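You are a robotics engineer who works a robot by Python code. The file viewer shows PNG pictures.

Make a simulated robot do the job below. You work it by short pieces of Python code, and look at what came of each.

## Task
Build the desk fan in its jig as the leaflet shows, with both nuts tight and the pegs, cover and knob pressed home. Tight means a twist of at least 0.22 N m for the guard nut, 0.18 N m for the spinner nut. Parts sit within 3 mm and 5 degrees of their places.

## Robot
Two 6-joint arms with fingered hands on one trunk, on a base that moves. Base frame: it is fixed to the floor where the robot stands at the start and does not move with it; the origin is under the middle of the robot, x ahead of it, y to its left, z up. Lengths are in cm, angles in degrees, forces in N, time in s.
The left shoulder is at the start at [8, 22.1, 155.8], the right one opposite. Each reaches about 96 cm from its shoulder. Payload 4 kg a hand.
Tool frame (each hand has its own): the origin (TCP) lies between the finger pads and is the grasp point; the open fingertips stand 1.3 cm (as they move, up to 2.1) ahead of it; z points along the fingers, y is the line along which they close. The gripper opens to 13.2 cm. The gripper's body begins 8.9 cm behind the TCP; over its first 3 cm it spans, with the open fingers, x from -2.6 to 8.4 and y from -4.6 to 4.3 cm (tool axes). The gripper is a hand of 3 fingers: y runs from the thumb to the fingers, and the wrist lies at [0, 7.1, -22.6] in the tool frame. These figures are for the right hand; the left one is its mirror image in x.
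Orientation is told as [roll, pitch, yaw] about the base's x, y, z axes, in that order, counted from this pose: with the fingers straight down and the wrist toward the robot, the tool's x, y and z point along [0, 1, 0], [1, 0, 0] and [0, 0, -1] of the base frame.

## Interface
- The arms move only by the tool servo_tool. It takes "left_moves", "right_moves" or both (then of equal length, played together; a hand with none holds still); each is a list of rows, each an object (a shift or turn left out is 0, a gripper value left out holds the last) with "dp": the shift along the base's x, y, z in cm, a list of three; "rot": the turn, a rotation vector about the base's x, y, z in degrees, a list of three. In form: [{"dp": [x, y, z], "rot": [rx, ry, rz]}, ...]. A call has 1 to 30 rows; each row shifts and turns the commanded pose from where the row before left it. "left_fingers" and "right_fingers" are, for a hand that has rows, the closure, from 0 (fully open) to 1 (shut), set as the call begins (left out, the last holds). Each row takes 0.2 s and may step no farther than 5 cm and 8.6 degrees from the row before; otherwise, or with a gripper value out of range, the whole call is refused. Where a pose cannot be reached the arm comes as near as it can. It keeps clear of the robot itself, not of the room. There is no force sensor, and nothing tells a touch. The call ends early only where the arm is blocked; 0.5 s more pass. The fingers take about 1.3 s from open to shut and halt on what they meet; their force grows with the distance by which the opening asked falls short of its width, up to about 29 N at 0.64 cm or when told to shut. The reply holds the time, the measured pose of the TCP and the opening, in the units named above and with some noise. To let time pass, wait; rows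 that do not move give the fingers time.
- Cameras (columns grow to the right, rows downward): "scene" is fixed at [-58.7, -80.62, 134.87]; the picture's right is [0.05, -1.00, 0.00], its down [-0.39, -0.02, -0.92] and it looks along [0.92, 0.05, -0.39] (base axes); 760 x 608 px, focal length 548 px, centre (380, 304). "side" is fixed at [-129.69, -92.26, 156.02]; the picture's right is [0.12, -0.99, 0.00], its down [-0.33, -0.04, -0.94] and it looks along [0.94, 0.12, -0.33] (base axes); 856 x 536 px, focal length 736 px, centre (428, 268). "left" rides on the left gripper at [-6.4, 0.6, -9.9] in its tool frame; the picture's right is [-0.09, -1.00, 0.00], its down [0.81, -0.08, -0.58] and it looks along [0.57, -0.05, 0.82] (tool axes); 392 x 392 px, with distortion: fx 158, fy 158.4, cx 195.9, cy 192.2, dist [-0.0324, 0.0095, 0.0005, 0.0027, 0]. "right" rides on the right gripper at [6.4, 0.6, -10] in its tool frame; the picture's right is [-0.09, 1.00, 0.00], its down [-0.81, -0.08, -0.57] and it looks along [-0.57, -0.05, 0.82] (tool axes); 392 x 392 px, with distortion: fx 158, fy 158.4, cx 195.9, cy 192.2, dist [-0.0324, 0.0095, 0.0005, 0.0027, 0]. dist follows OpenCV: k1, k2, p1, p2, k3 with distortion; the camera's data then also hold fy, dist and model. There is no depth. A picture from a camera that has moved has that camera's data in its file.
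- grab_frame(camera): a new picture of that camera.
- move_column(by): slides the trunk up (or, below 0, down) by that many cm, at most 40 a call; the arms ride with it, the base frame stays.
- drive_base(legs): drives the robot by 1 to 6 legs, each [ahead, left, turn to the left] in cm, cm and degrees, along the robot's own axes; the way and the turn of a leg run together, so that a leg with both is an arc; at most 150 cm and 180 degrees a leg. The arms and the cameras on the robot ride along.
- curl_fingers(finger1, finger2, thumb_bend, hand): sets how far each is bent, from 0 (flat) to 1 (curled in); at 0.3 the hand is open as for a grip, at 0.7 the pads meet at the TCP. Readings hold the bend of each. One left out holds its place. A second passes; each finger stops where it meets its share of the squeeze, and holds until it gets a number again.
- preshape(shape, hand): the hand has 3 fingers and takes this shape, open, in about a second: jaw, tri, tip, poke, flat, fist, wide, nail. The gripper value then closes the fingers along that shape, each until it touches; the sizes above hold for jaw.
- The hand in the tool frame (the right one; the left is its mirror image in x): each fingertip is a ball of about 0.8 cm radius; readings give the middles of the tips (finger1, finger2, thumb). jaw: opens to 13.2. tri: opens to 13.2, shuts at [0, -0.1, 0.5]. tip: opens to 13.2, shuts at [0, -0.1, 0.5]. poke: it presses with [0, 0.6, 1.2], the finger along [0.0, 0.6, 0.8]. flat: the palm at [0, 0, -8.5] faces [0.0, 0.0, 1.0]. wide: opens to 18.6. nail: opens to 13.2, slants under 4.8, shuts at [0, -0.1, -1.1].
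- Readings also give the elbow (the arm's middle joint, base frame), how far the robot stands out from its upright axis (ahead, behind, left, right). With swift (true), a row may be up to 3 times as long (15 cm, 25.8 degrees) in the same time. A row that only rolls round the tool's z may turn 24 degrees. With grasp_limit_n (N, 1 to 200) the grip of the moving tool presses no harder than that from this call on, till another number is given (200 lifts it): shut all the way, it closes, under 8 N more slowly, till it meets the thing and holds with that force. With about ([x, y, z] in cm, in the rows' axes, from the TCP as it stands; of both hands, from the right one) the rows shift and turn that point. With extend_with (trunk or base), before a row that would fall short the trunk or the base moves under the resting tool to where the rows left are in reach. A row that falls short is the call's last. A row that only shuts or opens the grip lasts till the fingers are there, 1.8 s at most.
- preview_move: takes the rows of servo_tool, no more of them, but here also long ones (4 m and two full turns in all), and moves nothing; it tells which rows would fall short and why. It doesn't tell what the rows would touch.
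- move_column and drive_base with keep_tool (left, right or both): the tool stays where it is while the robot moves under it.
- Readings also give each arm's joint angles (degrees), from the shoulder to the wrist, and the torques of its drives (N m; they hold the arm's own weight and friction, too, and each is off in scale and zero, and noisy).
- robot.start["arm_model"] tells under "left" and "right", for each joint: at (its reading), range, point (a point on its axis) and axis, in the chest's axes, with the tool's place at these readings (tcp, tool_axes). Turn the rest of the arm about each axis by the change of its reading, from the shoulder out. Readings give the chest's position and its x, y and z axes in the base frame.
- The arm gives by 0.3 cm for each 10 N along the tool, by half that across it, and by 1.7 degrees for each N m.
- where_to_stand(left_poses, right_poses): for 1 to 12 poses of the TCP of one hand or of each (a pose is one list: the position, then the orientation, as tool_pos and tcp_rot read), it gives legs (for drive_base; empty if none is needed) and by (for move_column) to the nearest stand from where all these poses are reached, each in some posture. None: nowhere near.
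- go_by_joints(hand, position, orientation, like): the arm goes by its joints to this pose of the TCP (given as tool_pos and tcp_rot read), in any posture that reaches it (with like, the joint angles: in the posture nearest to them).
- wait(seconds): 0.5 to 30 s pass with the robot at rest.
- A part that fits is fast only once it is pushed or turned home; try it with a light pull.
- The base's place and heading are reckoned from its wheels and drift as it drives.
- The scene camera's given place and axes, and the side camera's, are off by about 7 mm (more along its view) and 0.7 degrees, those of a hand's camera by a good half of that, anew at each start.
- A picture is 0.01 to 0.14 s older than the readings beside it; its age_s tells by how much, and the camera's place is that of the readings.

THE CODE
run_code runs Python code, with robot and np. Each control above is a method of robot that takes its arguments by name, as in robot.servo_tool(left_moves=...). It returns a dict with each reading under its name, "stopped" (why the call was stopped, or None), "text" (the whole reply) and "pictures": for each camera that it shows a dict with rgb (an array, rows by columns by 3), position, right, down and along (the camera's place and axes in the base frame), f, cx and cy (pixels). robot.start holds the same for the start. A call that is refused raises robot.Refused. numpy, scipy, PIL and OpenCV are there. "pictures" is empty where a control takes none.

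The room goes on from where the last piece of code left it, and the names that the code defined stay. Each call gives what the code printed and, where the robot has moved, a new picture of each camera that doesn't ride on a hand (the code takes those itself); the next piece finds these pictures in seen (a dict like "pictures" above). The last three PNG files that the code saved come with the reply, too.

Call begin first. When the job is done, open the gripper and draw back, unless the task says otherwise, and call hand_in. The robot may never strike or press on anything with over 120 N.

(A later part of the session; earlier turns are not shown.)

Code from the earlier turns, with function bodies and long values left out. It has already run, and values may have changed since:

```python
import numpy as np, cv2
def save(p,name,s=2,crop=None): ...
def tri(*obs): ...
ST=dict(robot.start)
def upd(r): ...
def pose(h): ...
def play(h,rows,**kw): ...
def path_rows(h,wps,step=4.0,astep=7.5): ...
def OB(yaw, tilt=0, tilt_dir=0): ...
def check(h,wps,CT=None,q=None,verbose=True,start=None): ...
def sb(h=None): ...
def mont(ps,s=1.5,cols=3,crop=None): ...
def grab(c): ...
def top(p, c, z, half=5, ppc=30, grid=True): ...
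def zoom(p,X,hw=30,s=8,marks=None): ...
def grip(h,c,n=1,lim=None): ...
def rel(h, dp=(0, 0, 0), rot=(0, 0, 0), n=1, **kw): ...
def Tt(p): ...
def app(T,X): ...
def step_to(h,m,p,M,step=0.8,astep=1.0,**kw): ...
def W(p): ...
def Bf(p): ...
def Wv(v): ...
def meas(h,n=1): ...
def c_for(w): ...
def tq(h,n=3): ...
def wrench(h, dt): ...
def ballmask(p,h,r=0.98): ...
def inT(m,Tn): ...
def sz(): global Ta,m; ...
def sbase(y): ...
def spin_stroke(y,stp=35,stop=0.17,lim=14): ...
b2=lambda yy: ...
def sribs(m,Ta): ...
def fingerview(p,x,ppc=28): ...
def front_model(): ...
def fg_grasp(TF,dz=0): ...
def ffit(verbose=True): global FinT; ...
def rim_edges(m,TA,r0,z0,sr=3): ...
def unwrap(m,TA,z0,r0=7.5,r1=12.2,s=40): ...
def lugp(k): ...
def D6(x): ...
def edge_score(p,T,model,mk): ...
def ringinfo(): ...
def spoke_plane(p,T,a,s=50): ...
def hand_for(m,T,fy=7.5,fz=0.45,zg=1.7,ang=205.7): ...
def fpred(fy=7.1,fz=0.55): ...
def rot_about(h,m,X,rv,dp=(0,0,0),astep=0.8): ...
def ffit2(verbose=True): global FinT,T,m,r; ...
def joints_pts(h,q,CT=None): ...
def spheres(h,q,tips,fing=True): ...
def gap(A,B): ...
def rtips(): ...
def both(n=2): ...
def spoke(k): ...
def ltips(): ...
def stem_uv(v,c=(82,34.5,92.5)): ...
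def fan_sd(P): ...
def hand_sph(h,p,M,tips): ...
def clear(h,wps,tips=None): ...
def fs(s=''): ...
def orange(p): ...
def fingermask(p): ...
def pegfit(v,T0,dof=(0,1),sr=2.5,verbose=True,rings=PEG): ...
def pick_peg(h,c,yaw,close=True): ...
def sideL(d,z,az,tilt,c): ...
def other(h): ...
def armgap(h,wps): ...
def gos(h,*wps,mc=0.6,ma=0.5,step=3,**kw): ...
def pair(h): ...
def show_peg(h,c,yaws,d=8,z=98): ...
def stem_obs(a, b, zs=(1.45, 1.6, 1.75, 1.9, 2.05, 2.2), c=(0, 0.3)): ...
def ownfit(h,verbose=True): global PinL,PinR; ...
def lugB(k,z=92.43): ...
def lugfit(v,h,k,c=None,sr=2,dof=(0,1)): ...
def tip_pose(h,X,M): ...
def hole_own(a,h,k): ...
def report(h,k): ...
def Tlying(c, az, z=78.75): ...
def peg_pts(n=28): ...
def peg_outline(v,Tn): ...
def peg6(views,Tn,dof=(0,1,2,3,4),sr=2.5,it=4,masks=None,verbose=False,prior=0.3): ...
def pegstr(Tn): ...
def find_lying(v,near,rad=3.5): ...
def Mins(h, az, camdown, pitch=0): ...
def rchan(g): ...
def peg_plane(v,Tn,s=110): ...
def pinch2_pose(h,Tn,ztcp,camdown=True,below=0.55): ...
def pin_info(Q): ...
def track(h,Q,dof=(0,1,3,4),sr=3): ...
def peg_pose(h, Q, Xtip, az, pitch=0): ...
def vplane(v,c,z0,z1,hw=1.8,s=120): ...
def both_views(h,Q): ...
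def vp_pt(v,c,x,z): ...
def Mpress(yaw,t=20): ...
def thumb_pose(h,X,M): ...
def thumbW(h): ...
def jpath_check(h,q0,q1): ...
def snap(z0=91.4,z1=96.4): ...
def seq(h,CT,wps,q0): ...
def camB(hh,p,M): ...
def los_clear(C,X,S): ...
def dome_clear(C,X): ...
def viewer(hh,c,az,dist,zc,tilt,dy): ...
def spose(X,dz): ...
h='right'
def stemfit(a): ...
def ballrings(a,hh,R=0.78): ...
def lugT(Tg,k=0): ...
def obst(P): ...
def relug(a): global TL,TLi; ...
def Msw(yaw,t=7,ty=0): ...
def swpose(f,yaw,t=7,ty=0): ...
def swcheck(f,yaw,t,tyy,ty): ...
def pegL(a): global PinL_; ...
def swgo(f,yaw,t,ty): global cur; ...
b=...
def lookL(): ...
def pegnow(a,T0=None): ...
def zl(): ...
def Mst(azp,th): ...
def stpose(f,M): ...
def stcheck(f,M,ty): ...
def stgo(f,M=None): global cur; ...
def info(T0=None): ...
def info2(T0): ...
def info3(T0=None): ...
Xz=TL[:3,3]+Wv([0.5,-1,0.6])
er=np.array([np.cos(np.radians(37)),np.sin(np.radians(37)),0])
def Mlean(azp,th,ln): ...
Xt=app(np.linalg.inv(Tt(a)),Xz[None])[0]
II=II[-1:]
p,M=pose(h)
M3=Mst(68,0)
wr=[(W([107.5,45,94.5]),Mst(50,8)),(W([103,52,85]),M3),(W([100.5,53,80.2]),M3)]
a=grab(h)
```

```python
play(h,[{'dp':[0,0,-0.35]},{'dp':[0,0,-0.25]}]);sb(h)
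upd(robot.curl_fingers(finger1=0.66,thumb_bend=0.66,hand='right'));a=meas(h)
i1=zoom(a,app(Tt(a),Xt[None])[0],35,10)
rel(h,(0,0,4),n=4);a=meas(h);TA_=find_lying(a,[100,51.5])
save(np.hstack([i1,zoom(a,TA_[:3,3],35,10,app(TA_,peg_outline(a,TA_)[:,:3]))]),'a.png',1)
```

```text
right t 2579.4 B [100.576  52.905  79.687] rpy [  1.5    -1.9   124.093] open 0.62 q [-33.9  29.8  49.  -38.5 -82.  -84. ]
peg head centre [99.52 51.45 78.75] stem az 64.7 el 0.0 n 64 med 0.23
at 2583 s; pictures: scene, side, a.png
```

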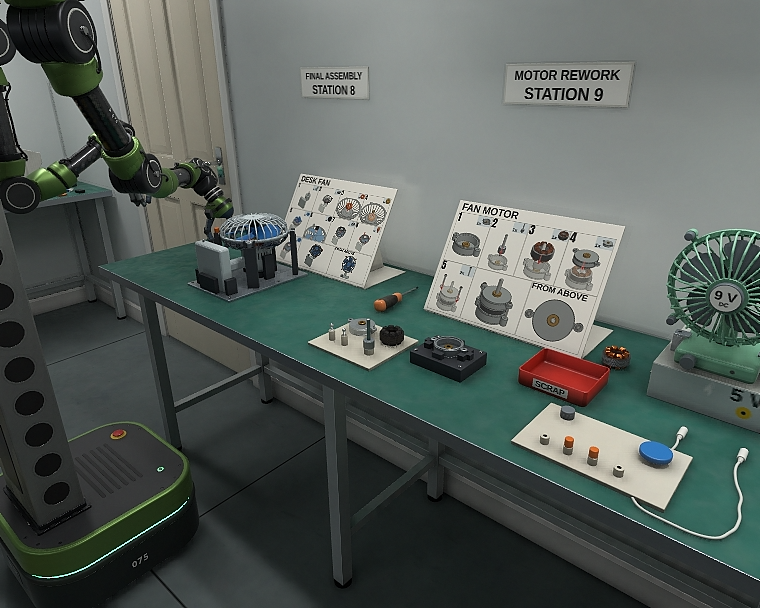

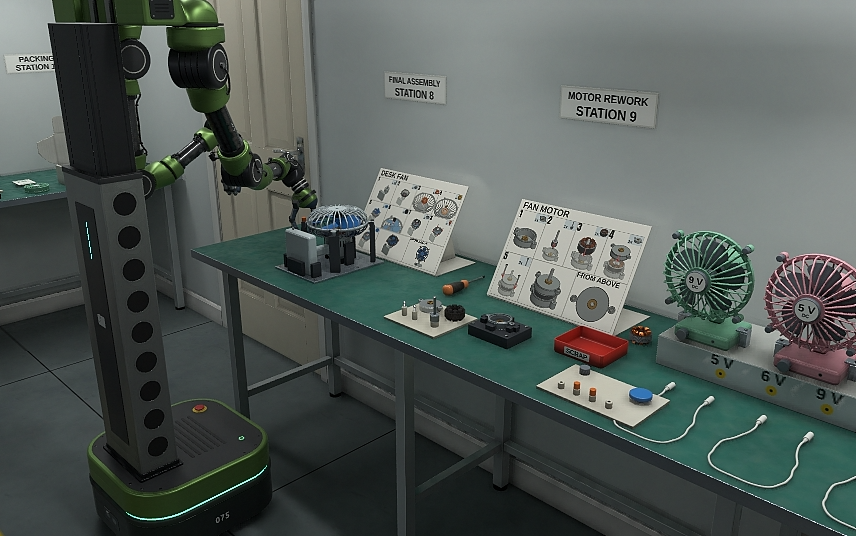

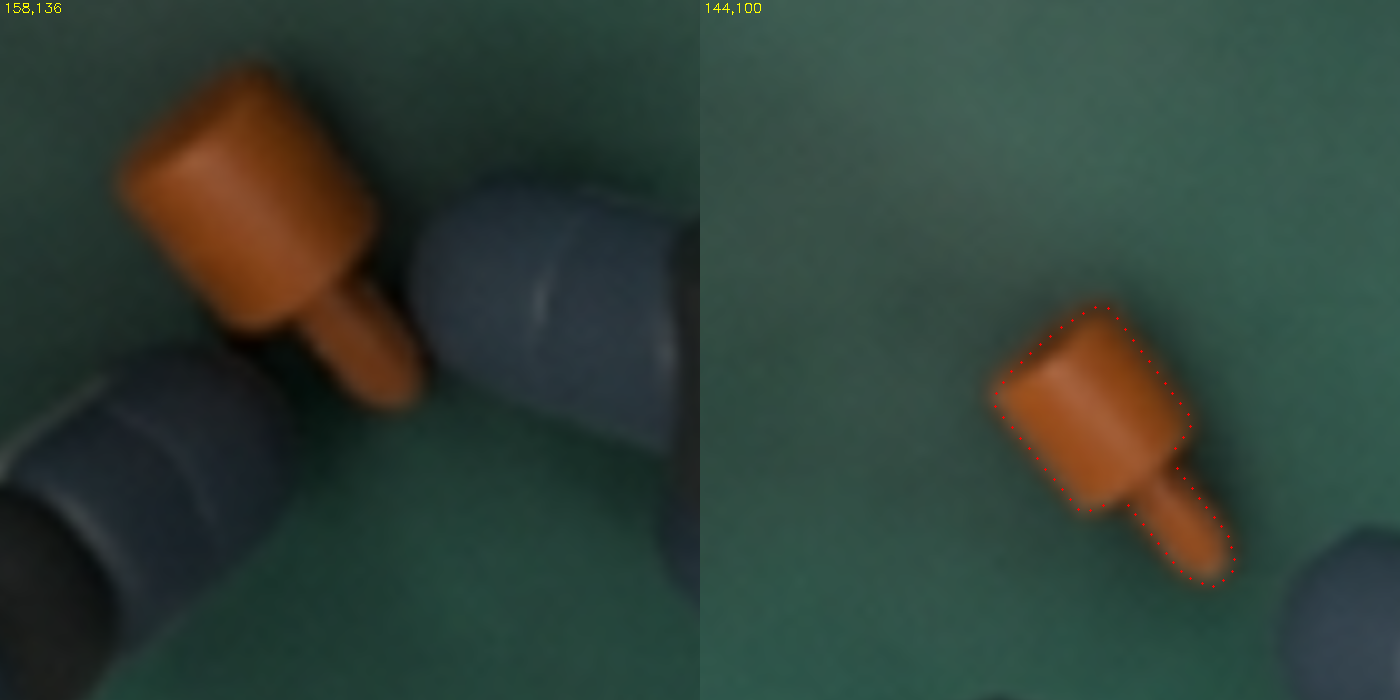

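```python
gos('right',(W([100,50,101]),OB(125)),(W([92,22,107]),OB(120)),astep=6)
upd(robot.preshape(shape='jaw',hand='right'));grip('right',0.8,lim=200)
print(ST['chest position'],Bf(pose('left')[0]))
upd(robot.move_column(by=float(136.4-ST['chest position'][2])));sb()
h='left';grip(h,c_for(2.6),lim=3)
p,M=pinch2_pose(h,TA_,79.55)
print(check(h,[(W([94,60,90]),OB(-170)),(p+[0,0,4.5],M),(p,M)]))
gos(h,(W([94,60,90]),OB(-170)),(p+[0,0,4.5],M),step=3);a=meas(h);TA_=peg6([a],Tlying([99.52,51.45],64.7,78.85),dof=(0,2,4),sr=4,it=5,masks=[ballmask(a,h,0.85)],verbose=True)
p,M=pinch2_pose(h,TA_,79.55);step_to(h,a,p+[0,0,1.6],M);a=meas(h);TA_=peg6([a],TA_,dof=(0,2,4),sr=3,masks=[ballmask(a,h,0.85)],verbose=True)
t0=tq(h)
p,M=pinch2_pose(h,TA_,79.55);step_to(h,a,p+[0,0,0.5],M,step=0.5);a=meas(h);TA_=peg6([a],TA_,dof=(0,2,4),sr=2,masks=[ballmask(a,h,0.85)],verbose=True)
print(pin_info(inT(a,TA_)),ST[h+'_fingertips'],wrench(h,tq(h)-t0));sb(h)
save(zoom(a,TA_[:3,3],50,8,np.r_[app(TA_,peg_outline(a,TA_)[:,:3]),ballrings(a,h)]),'a.png',1)
```

```text
[67.24, 11.4, 143.6] [87.982 75.864 97.017]
left t 2591.4 B [88.081 75.871 89.757] rpy [   0.       0.1   -150.607] open 2.65 q [   0.7   -8.7  128.2  -18.2  -83.4 -154.9]
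right t 2591.4 B [92.159 21.927 99.957] rpy [ -0.2    -0.3   120.093] open 2.55 q [  -0.2   10.1  126.8  -35.9 -109.9 -140.6]
[ -21.    4.    0.  115.  -19.  -83. -153.] 0.0 19
[ -27.   14.    0.   92.  -17.  -71. -153.] 0.0 19
[ -27.   13.    0.   85.  -18.  -64. -151.] 0.0 21
(np.float64(3.873220540494766e-12), np.float64(18.84443379967624))
peg head centre [99.54 51.32 78.85] stem az 64.9 el 0.0 n 63 med 0.16
peg head centre [99.5  51.25 78.85] stem az 64.4 el 0.0 n 62 med 0.23
peg head centre [99.53 51.39 78.85] stem az 64.3 el 0.0 n 59 med 0.19
pinch pt [-0.61 -0.09  1.13] stem dir [-0.91 -0.42 -0.01] tip [-2.56 -1.    1.11] [[-1.19, 2.12, 0.51], [1.18, 2.13, 0.5], [0.01, -2.24, 0.39]] [ 0.    0.11  0.16 -0.01]
left t 2601.8 B [99.462 50.628 80.007] rpy [  0.     -1.4   179.493] open 2.65 q [ -27.6   12.2   87.8  -18.2  -65.5 -150.5]
at 2602 s; pictures: scene, side, a.png
```

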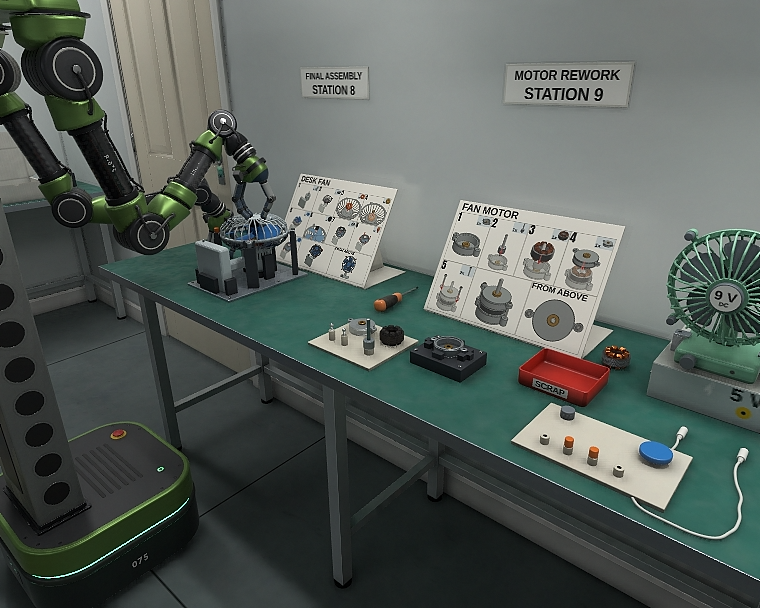

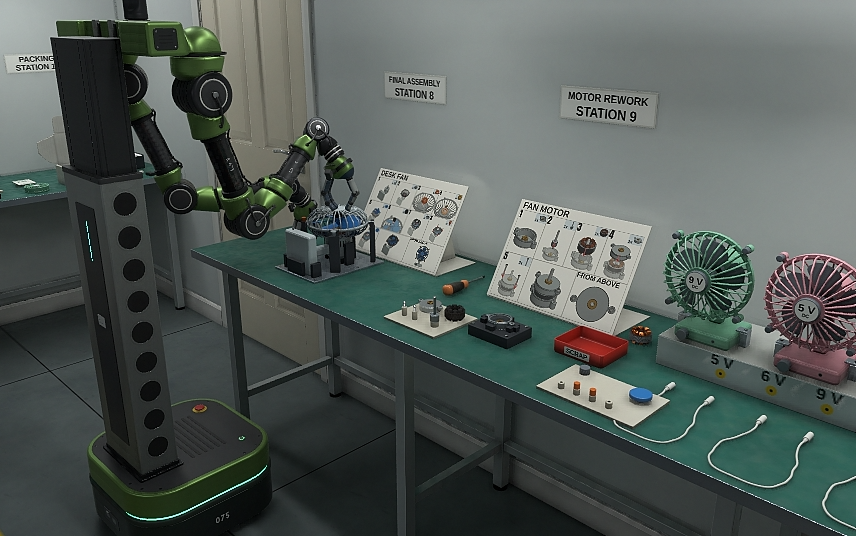

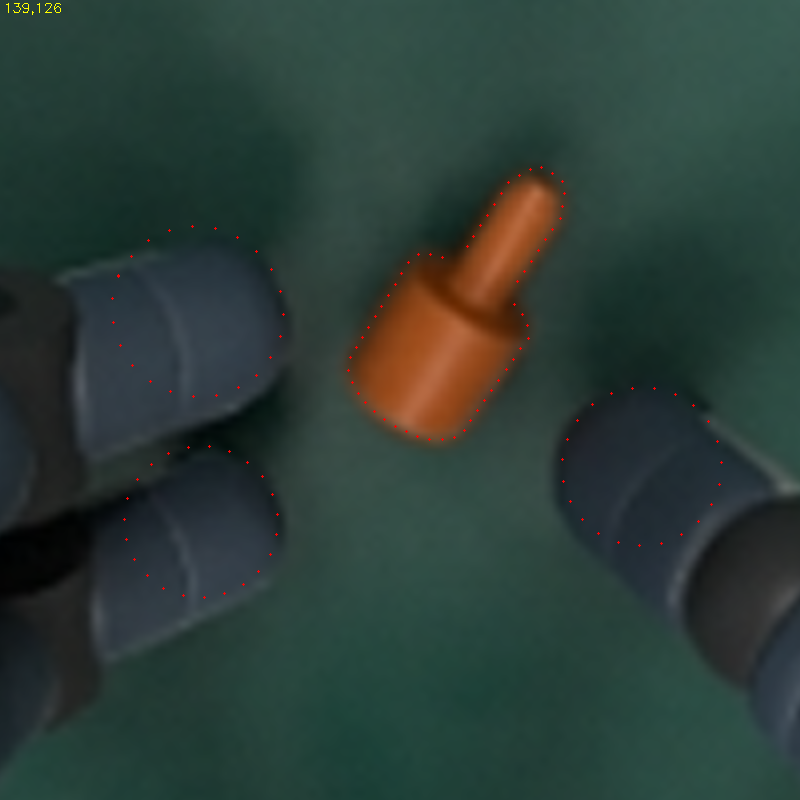

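```python
upd(robot.curl_fingers(finger1=0.65,finger2=0.64,thumb_bend=0.65,hand=h))
t0=tq(h)
for dz in (-0.3,-0.12,-0.1,-0.1,-0.1):
    rel(h,(0,0,dz));F=wrench(h,tq(h)-t0);print(Bf(pose(h)[0]).round(2),F)
    if F[2]>0.8: break
a=meas(h);TA_=peg6([a],TA_,dof=(0,2,4),sr=2,masks=[ballmask(a,h,0.85)]);Q=inT(a,TA_);print(pin_info(Q))
upd(robot.curl_fingers(finger1=0.70,thumb_bend=0.70,hand=h));print(ST['left_fingertips'],ST['left_bend'])
II=[];Xt=np.array([-0.9,-0.2,0.7])
def zl():
    a=meas(h);II.append(zoom(a,app(Tt(a),Xt[None])[0],30,7));return a
zl();rel(h,(0,0,0.8),n=2)
def trk():
    global Q
    a=zl();Tn=peg6([a],Tt(a)@Q,dof=(0,1),sr=2,masks=[ballmask(a,h,0.85)],prior=0.5);Q=inT(a,Tn);print(ST['t'],pin_info(Q),ST[h+'_fingertips'][0],ST[h+'_fingertips'][2])
trk()
for i in range(2):
    upd(robot.wait(seconds=12));trk()
save(np.hstack(II),'a.png',1)
```

```text
[99.58 50.69 79.83] [-0.3   0.03  0.67  0.  ]
[99.49 50.56 79.67] [ 0.05 -0.02 -0.2  -0.05]
[99.4  50.61 79.62] [-0.07  0.11  0.56 -0.07]
[99.43 50.55 79.54] [ 0.   -0.08  0.15 -0.01]
[99.48 50.55 79.41] [-0.06  0.38  3.16 -0.04]
pinch pt [-0.67  0.03  0.57] stem dir [-0.9  -0.43 -0.01] tip [-2.6  -0.9   0.55]
[[-1.14, 1.37, 0.5], [1.19, 1.82, 0.49], [0.05, -1.62, 0.39]] [0.67, 0.64, 0.65]
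2618.4 pinch pt [-0.51 -0.3   0.64] stem dir [-0.9  -0.43 -0.01] tip [-2.44 -1.23  0.63] [-1.21, 1.02, 0.52] [0.05, -1.62, 0.39]
2630.9 pinch pt [-0.52 -0.26  0.64] stem dir [-0.9  -0.43 -0.01] tip [-2.46 -1.2   0.62] [-1.22, 1.11, 0.47] [0.05, -1.62, 0.39]
2643.4 pinch pt [-0.52 -0.26  0.63] stem dir [-0.9  -0.43 -0.01] tip [-2.46 -1.2   0.61] [-1.22, 1.11, 0.47] [0.05, -1.62, 0.39]
at 2643 s; pictures: scene, side, a.png
```

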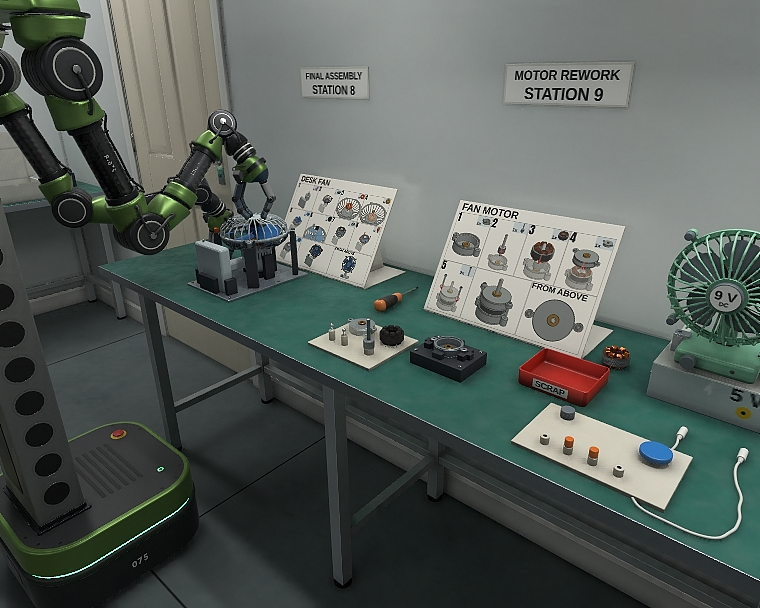

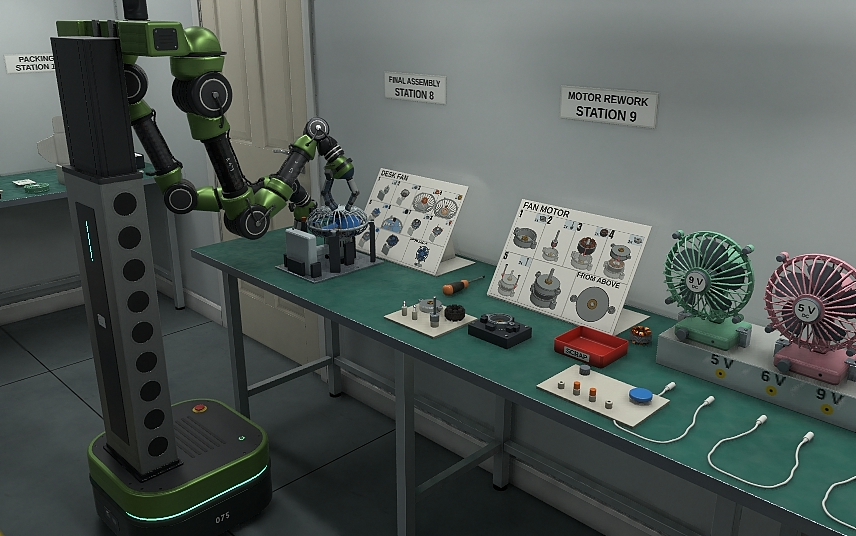

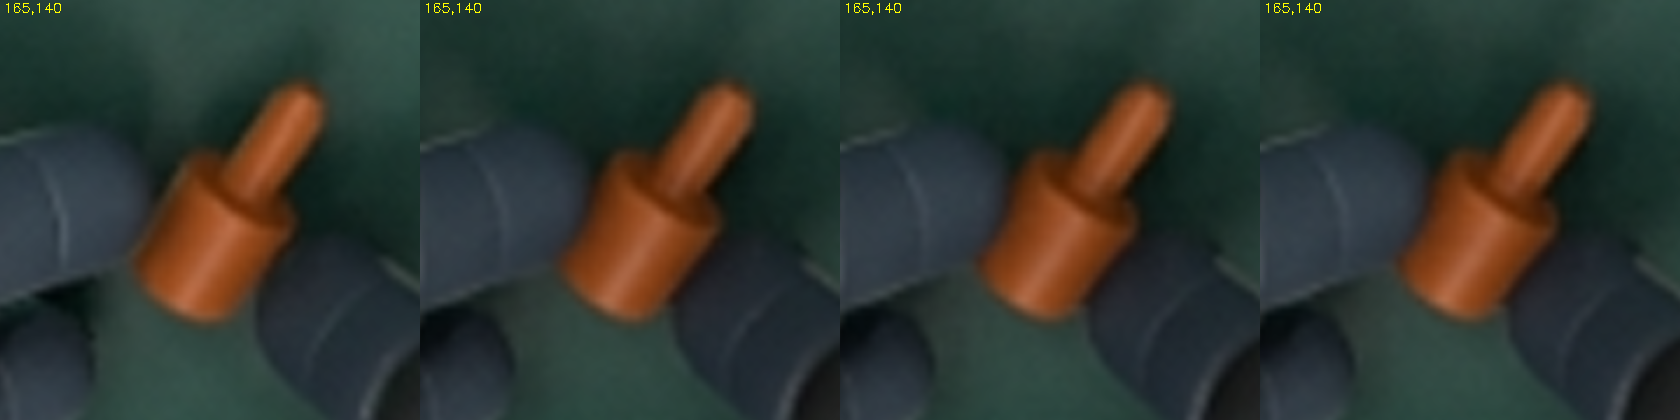

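```python
k=0;II=[];LC=lugB(0)+[0.14,0,0]
def tipat(z,d=(0,0)): return peg_pose(h,Q,W([LC[0]+d[0],LC[1]+d[1],z]),-110)
wl=[(W([100,52,86]),OB(-178)),(W([103,49,96]),Mins('left',-110,True,40)),tipat(95,(1.5,3.5)),tipat(94.2,(0.3,0.4))]
gos(h,*wl[:3],step=3,astep=6);gos(h,wl[3],step=1.5,mc=0.1);trk()
VP=viewer('right',lugB(0),-19,17,98.5,72,20)
gos('right',(W([93,24,102]),OB(115)),(VP[0]+Wv([-2,-2,2]),VP[1]),VP,astep=6)
gos(h,tipat(93.2),step=0.6,mc=0.0)
a,b=pair(h);trk()
save(np.hstack([vplane(v,lugB(0),90.5,96.8,hw=2.4) for v in(a,b)]),'b.png',1)
```

```text
2650.0 pinch pt [-0.53 -0.26  0.68] stem dir [-0.9  -0.43 -0.01] tip [-2.46 -1.19  0.66] [-1.22, 1.11, 0.47] [-0.02, -1.45, 0.43]
NOT MOVED: ik err 0.00 margin -0.3
Traceback (most recent call last):
  File "code239", line 6, in <module>
    gos('right',(W([93,24,102]),OB(115)),(VP[0]+Wv([-2,-2,2]),VP[1]),VP,astep=6)
    ~~~^^^^^^^^^^^^^^^^^^^^^^^^^^^^^^^^^^^^^^^^^^^^^^^^^^^^^^^^^^^^^^^^^^^^^^^^^
  File "code147", line 14, in gos
    return go(h,*wps,step=step,**kw)
  File "code13", line 6, in go
    if e>0.3 or m<1.0: print('NOT MOVED: ik err %.2f margin %.1f'%(e,m));raise RuntimeError('unreachable')
                                                                         ^^^^^^^^^^^^^^^^^^^^^^^^^^^^^^^^^
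RuntimeError: unreachable
at 2650 s; pictures: scene, side
```

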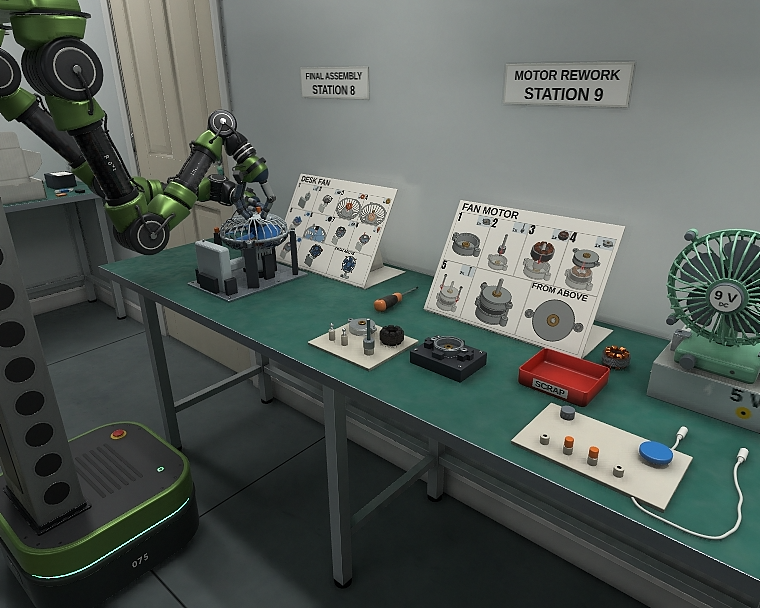

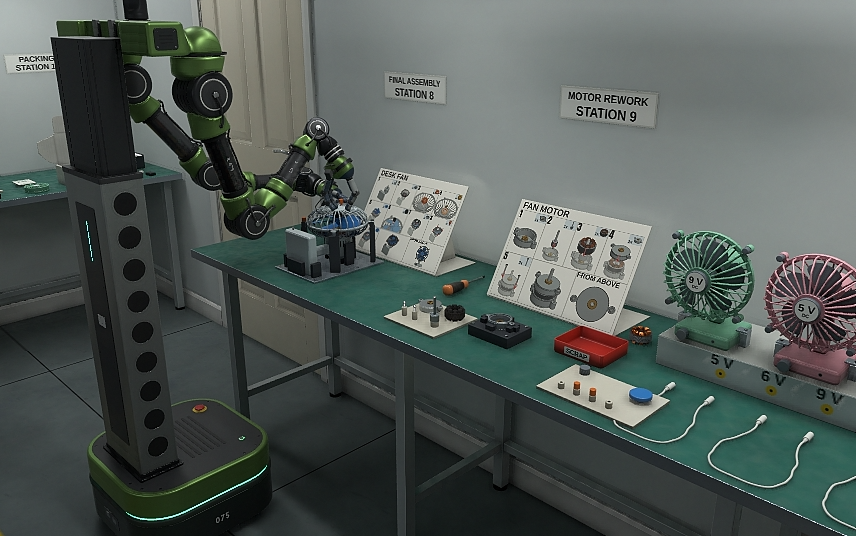

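```python
gos('right',(W([93,26,102]),OB(118,20,10)),(VP[0]+Wv([-2,-2,2]),VP[1]),VP,astep=6)
gos(h,tipat(93.2),step=0.6,mc=0.0)
a,b=pair(h);trk()
save(np.hstack([vplane(v,lugB(0),90.5,96.8,hw=2.4) for v in(a,b)]),'b.png',1)
```

```text
2655.8 pinch pt [-0.53 -0.26  0.68] stem dir [-0.9  -0.43 -0.01] tip [-2.46 -1.19  0.66] [-1.22, 1.11, 0.47] [-0.02, -1.45, 0.43]
at 2656 s; pictures: scene, side, b.png
```

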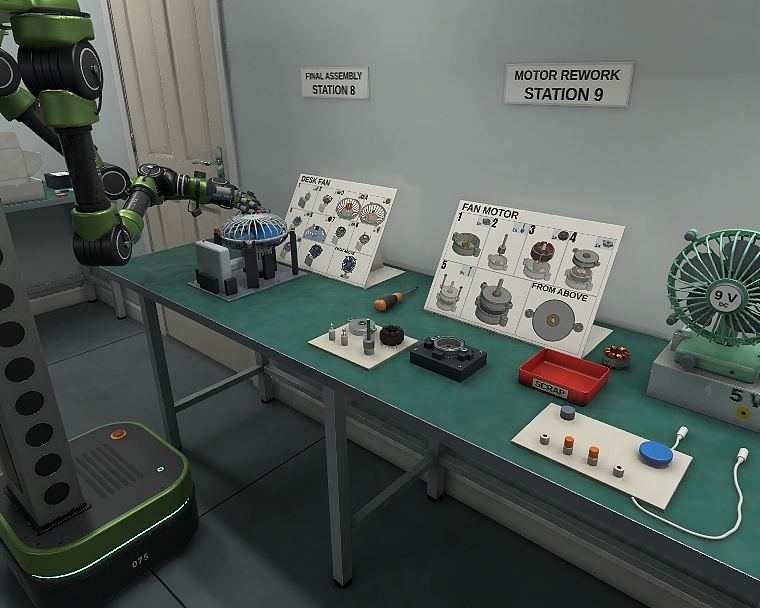

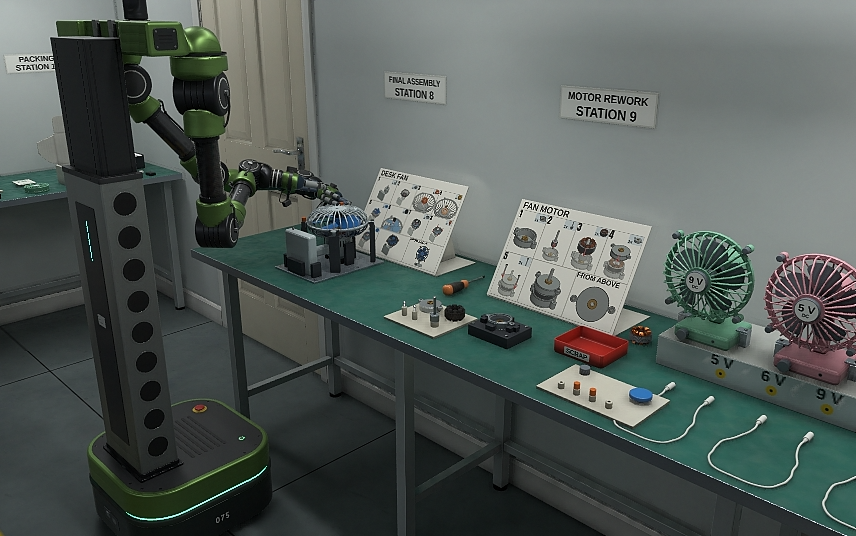

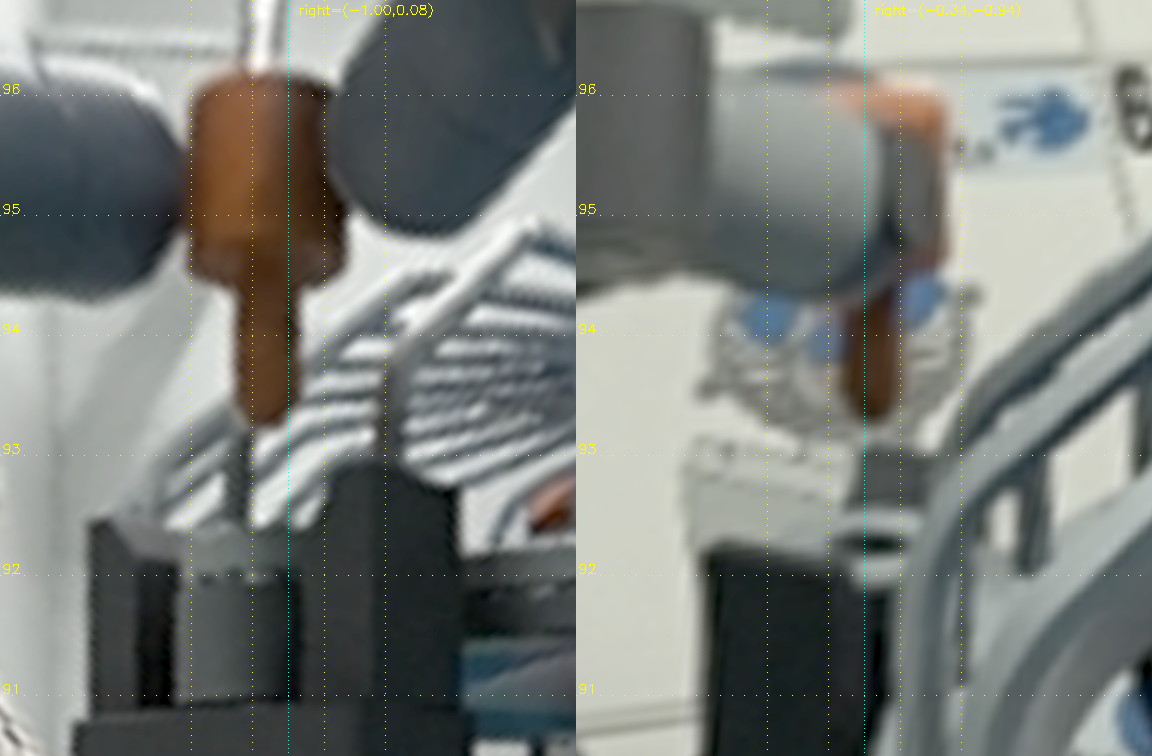

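```python
ims=[]
rel(h,(-0.02,-0.04,-0.65),n=2);t0=tq(h,2);a,b=snap(90.9,96.2)
for dz in(-0.3,-0.22):
    rel(h,(0,0,dz));F=wrench(h,tq(h,2)-t0);print(Bf(pose(h)[0]).round(2),F);a,b=snap(90.9,96.2)
    if F[2]>1.0: break
trk()
save(np.hstack(ims),'b.png',1)
```

```text
[105.63  38.71  94.87] [0.16 0.14 0.05 0.  ]
[105.59  38.62  94.73] [ 0.93 -0.48 -0.22 -0.18]
2663.5 pinch pt [-0.55 -0.2   0.23] stem dir [-0.9  -0.43 -0.01] tip [-2.48 -1.14  0.22] [-1.14, 0.77, 0.49] [-0.02, -1.45, 0.43]
at 2664 s; pictures: scene, side, b.png
```

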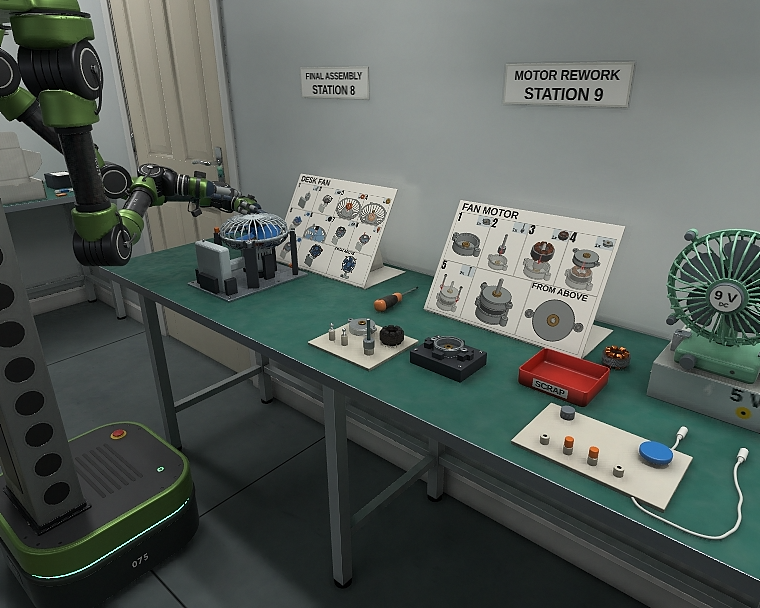

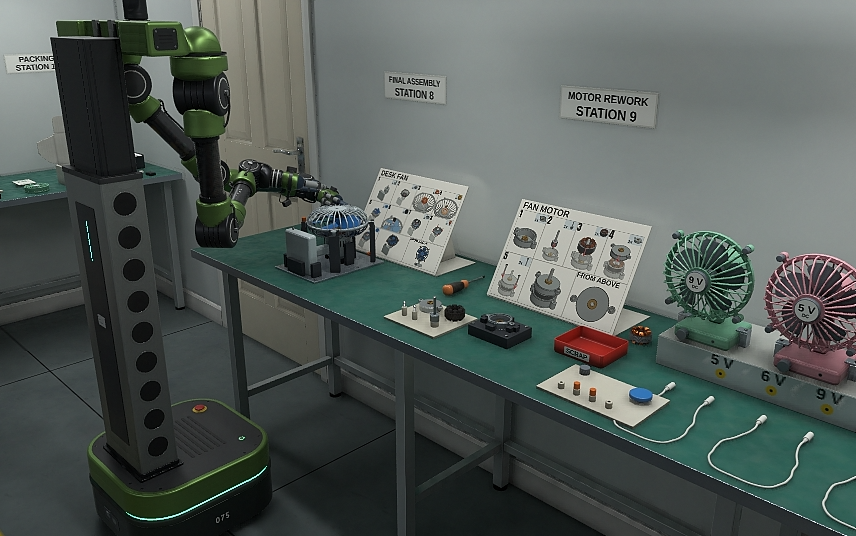

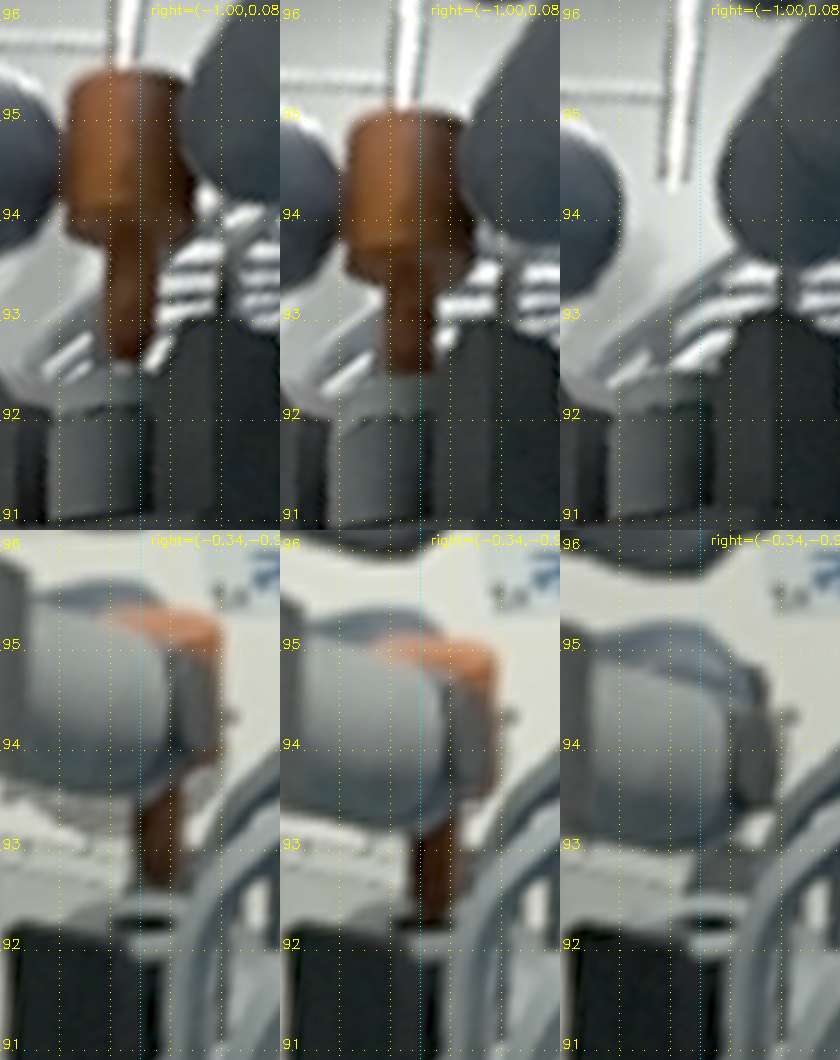

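```python
a,b=pair(h);s=grab('side');sc=grab('scene');print(ST['left_fingertips'],ST['left_bend'])
save(mont([a,b],s=2,cols=2),'a.png',1)
save(np.hstack([cv2.resize(sc['rgb'][180:330,150:350],(800,600),interpolation=cv2.INTER_CUBIC),cv2.resize(s['rgb'][170:305,240:420],(800,600),interpolation=cv2.INTER_CUBIC)]),'b.png',1)
```

```text
[[-1.14, 0.77, 0.49], [1.19, 1.82, 0.49], [-0.02, -1.45, 0.43]] [0.7, 0.64, 0.66]
at 2664 s; pictures: scene, side, a.png, b.png
```

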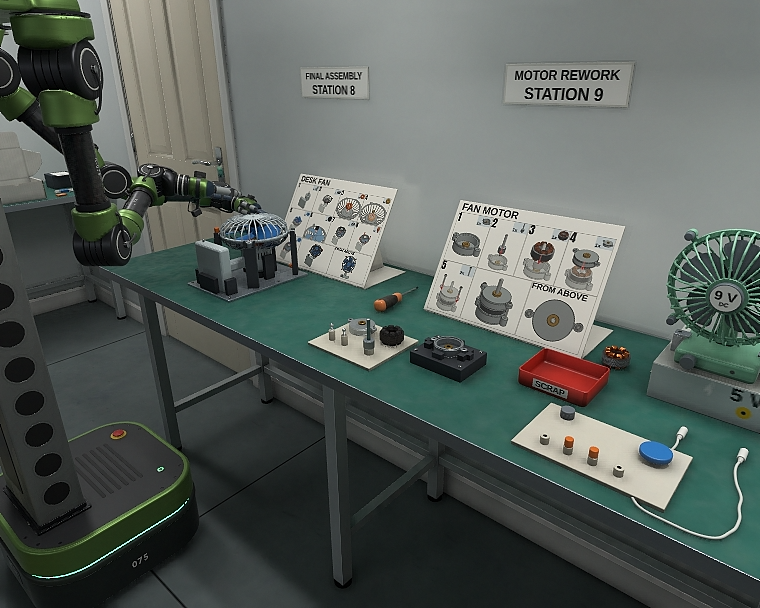

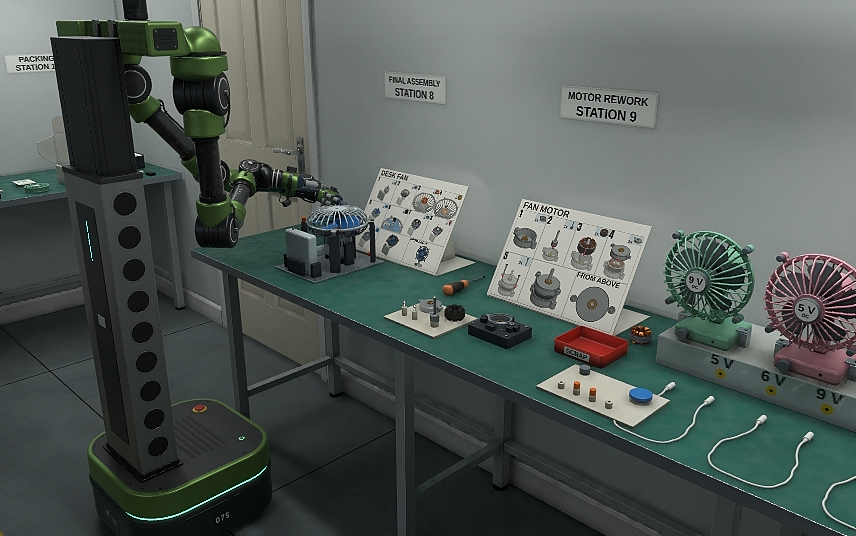

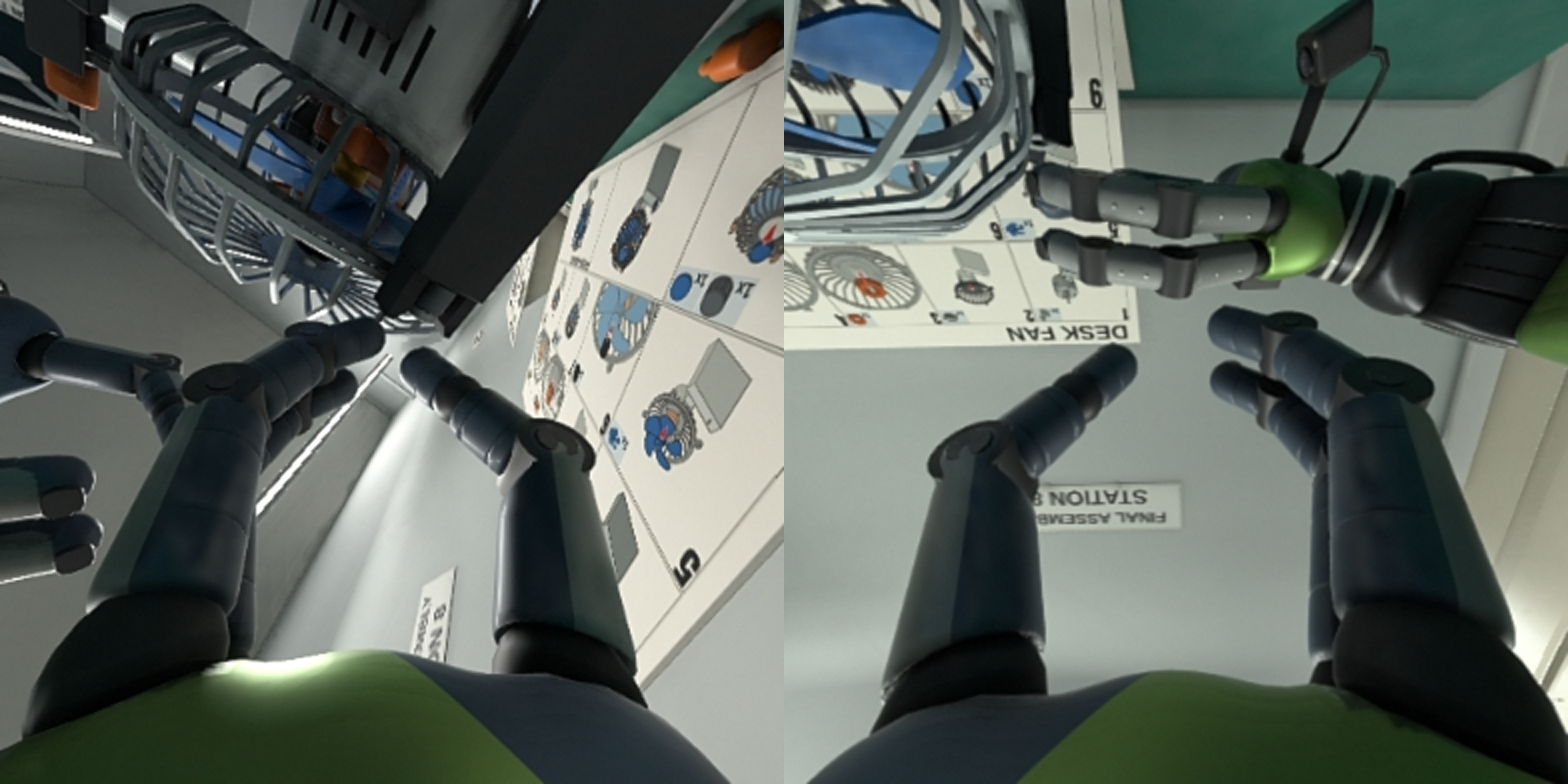

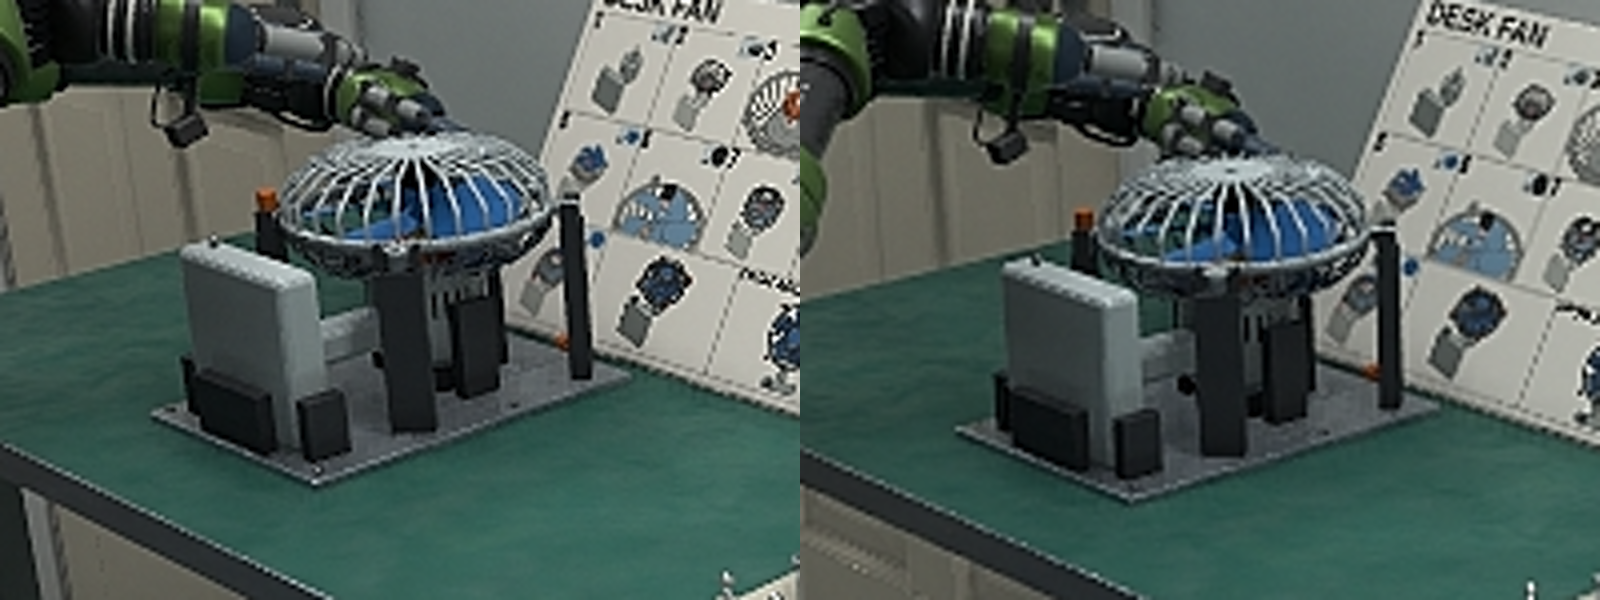

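```python
A2=a
X_=tri((sc,150+562/4,180+343/4),(a,738/2,52/2));print(Bf(X_[0]),X_[1])
p,M=pose('right');gos('right',(p+Wv([-2,-1,3]),M),(W([93,20,103]),OB(118,25,20)),astep=6)
rel(h,(0.3,0.5,1.0),n=2);rel(h,(0.7,2,2.0),n=2)
grip(h,0.8,lim=200)
w_=viewer('left',[108.5,30],-90,20,92,45,0);print(Bf(w_[0]))
gos(h,(W([107,47,95]),Mins('left',-100,True,20)),(w_[0]+Wv([0,3,2]),w_[1]),astep=6);a=meas(h)
save(a,'a.png',3)
```

```text
[108.092  31.381  78.992] [1.2 1.2]
[108.21   38.202  89.409]
Traceback (most recent call last):
  File "code243", line 7, in <module>
    gos(h,(W([107,47,95]),Mins('left',-100,True,20)),(w_[0]+Wv([0,3,2]),w_[1]),astep=6);a=meas(h)
    ~~~^^^^^^^^^^^^^^^^^^^^^^^^^^^^^^^^^^^^^^^^^^^^^^^^^^^^^^^^^^^^^^^^^^^^^^^^^^^^^^^^
  File "code147", line 13, in gos
    if c<mc or g<ma: raise RuntimeError('too close: fan %.2f, other arm %.2f'%(c,g))
                     ^^^^^^^^^^^^^^^^^^^^^^^^^^^^^^^^^^^^^^^^^^^^^^^^^^^^^^^^^^^^^^^
RuntimeError: too close: fan 0.35, other arm 22.25
at 2670 s; pictures: scene, side
```

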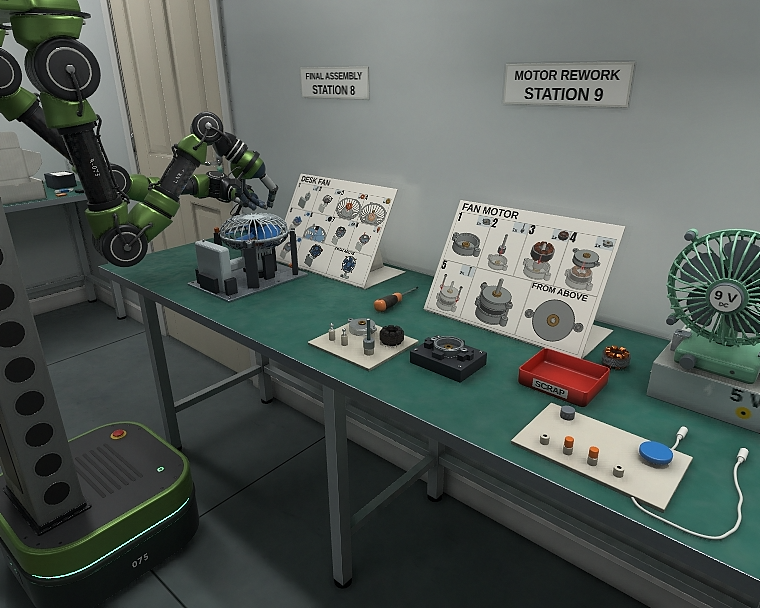

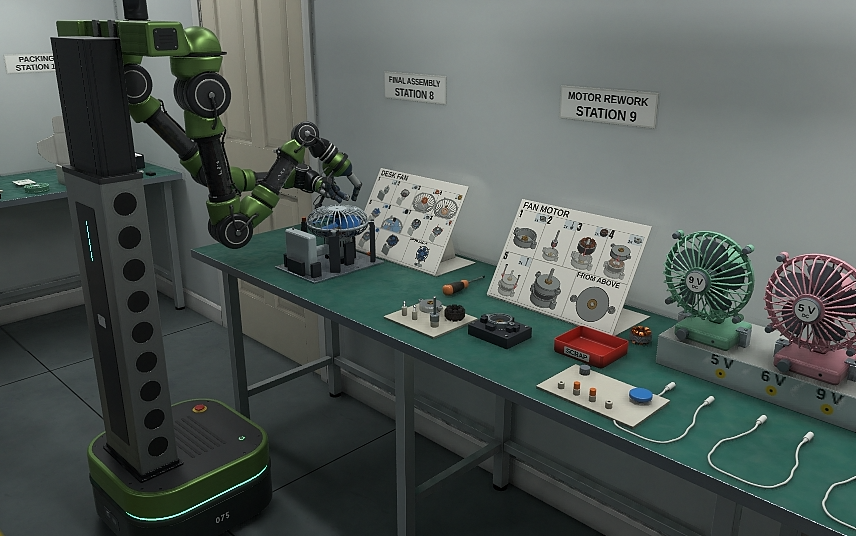

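```python
VS=[]
gos(h,(W([107,48,95]),Mins('left',-100,True,20)),viewer('left',[108.5,30],-90,26,90,50,0),astep=6);VS.append(meas(h))
gos(h,(W([108.5,44,99]),OB(-180,20,-90)),(W([109.5,32,98]),OB(-182,8,-90)),astep=6);VS.append(meas(h))
save(mont(VS,s=2,cols=2),'a.png',1)
save(top(VS[1],[107,31],78.5,11,40),'b.png',1);print([Bf(v['position']).round(1) for v in VS])
```

```text
[array([108.6,  56.1,  90.1]), array([109.4,  39.8, 107.1])]
at 2677 s; pictures: scene, side, a.png, b.png
```

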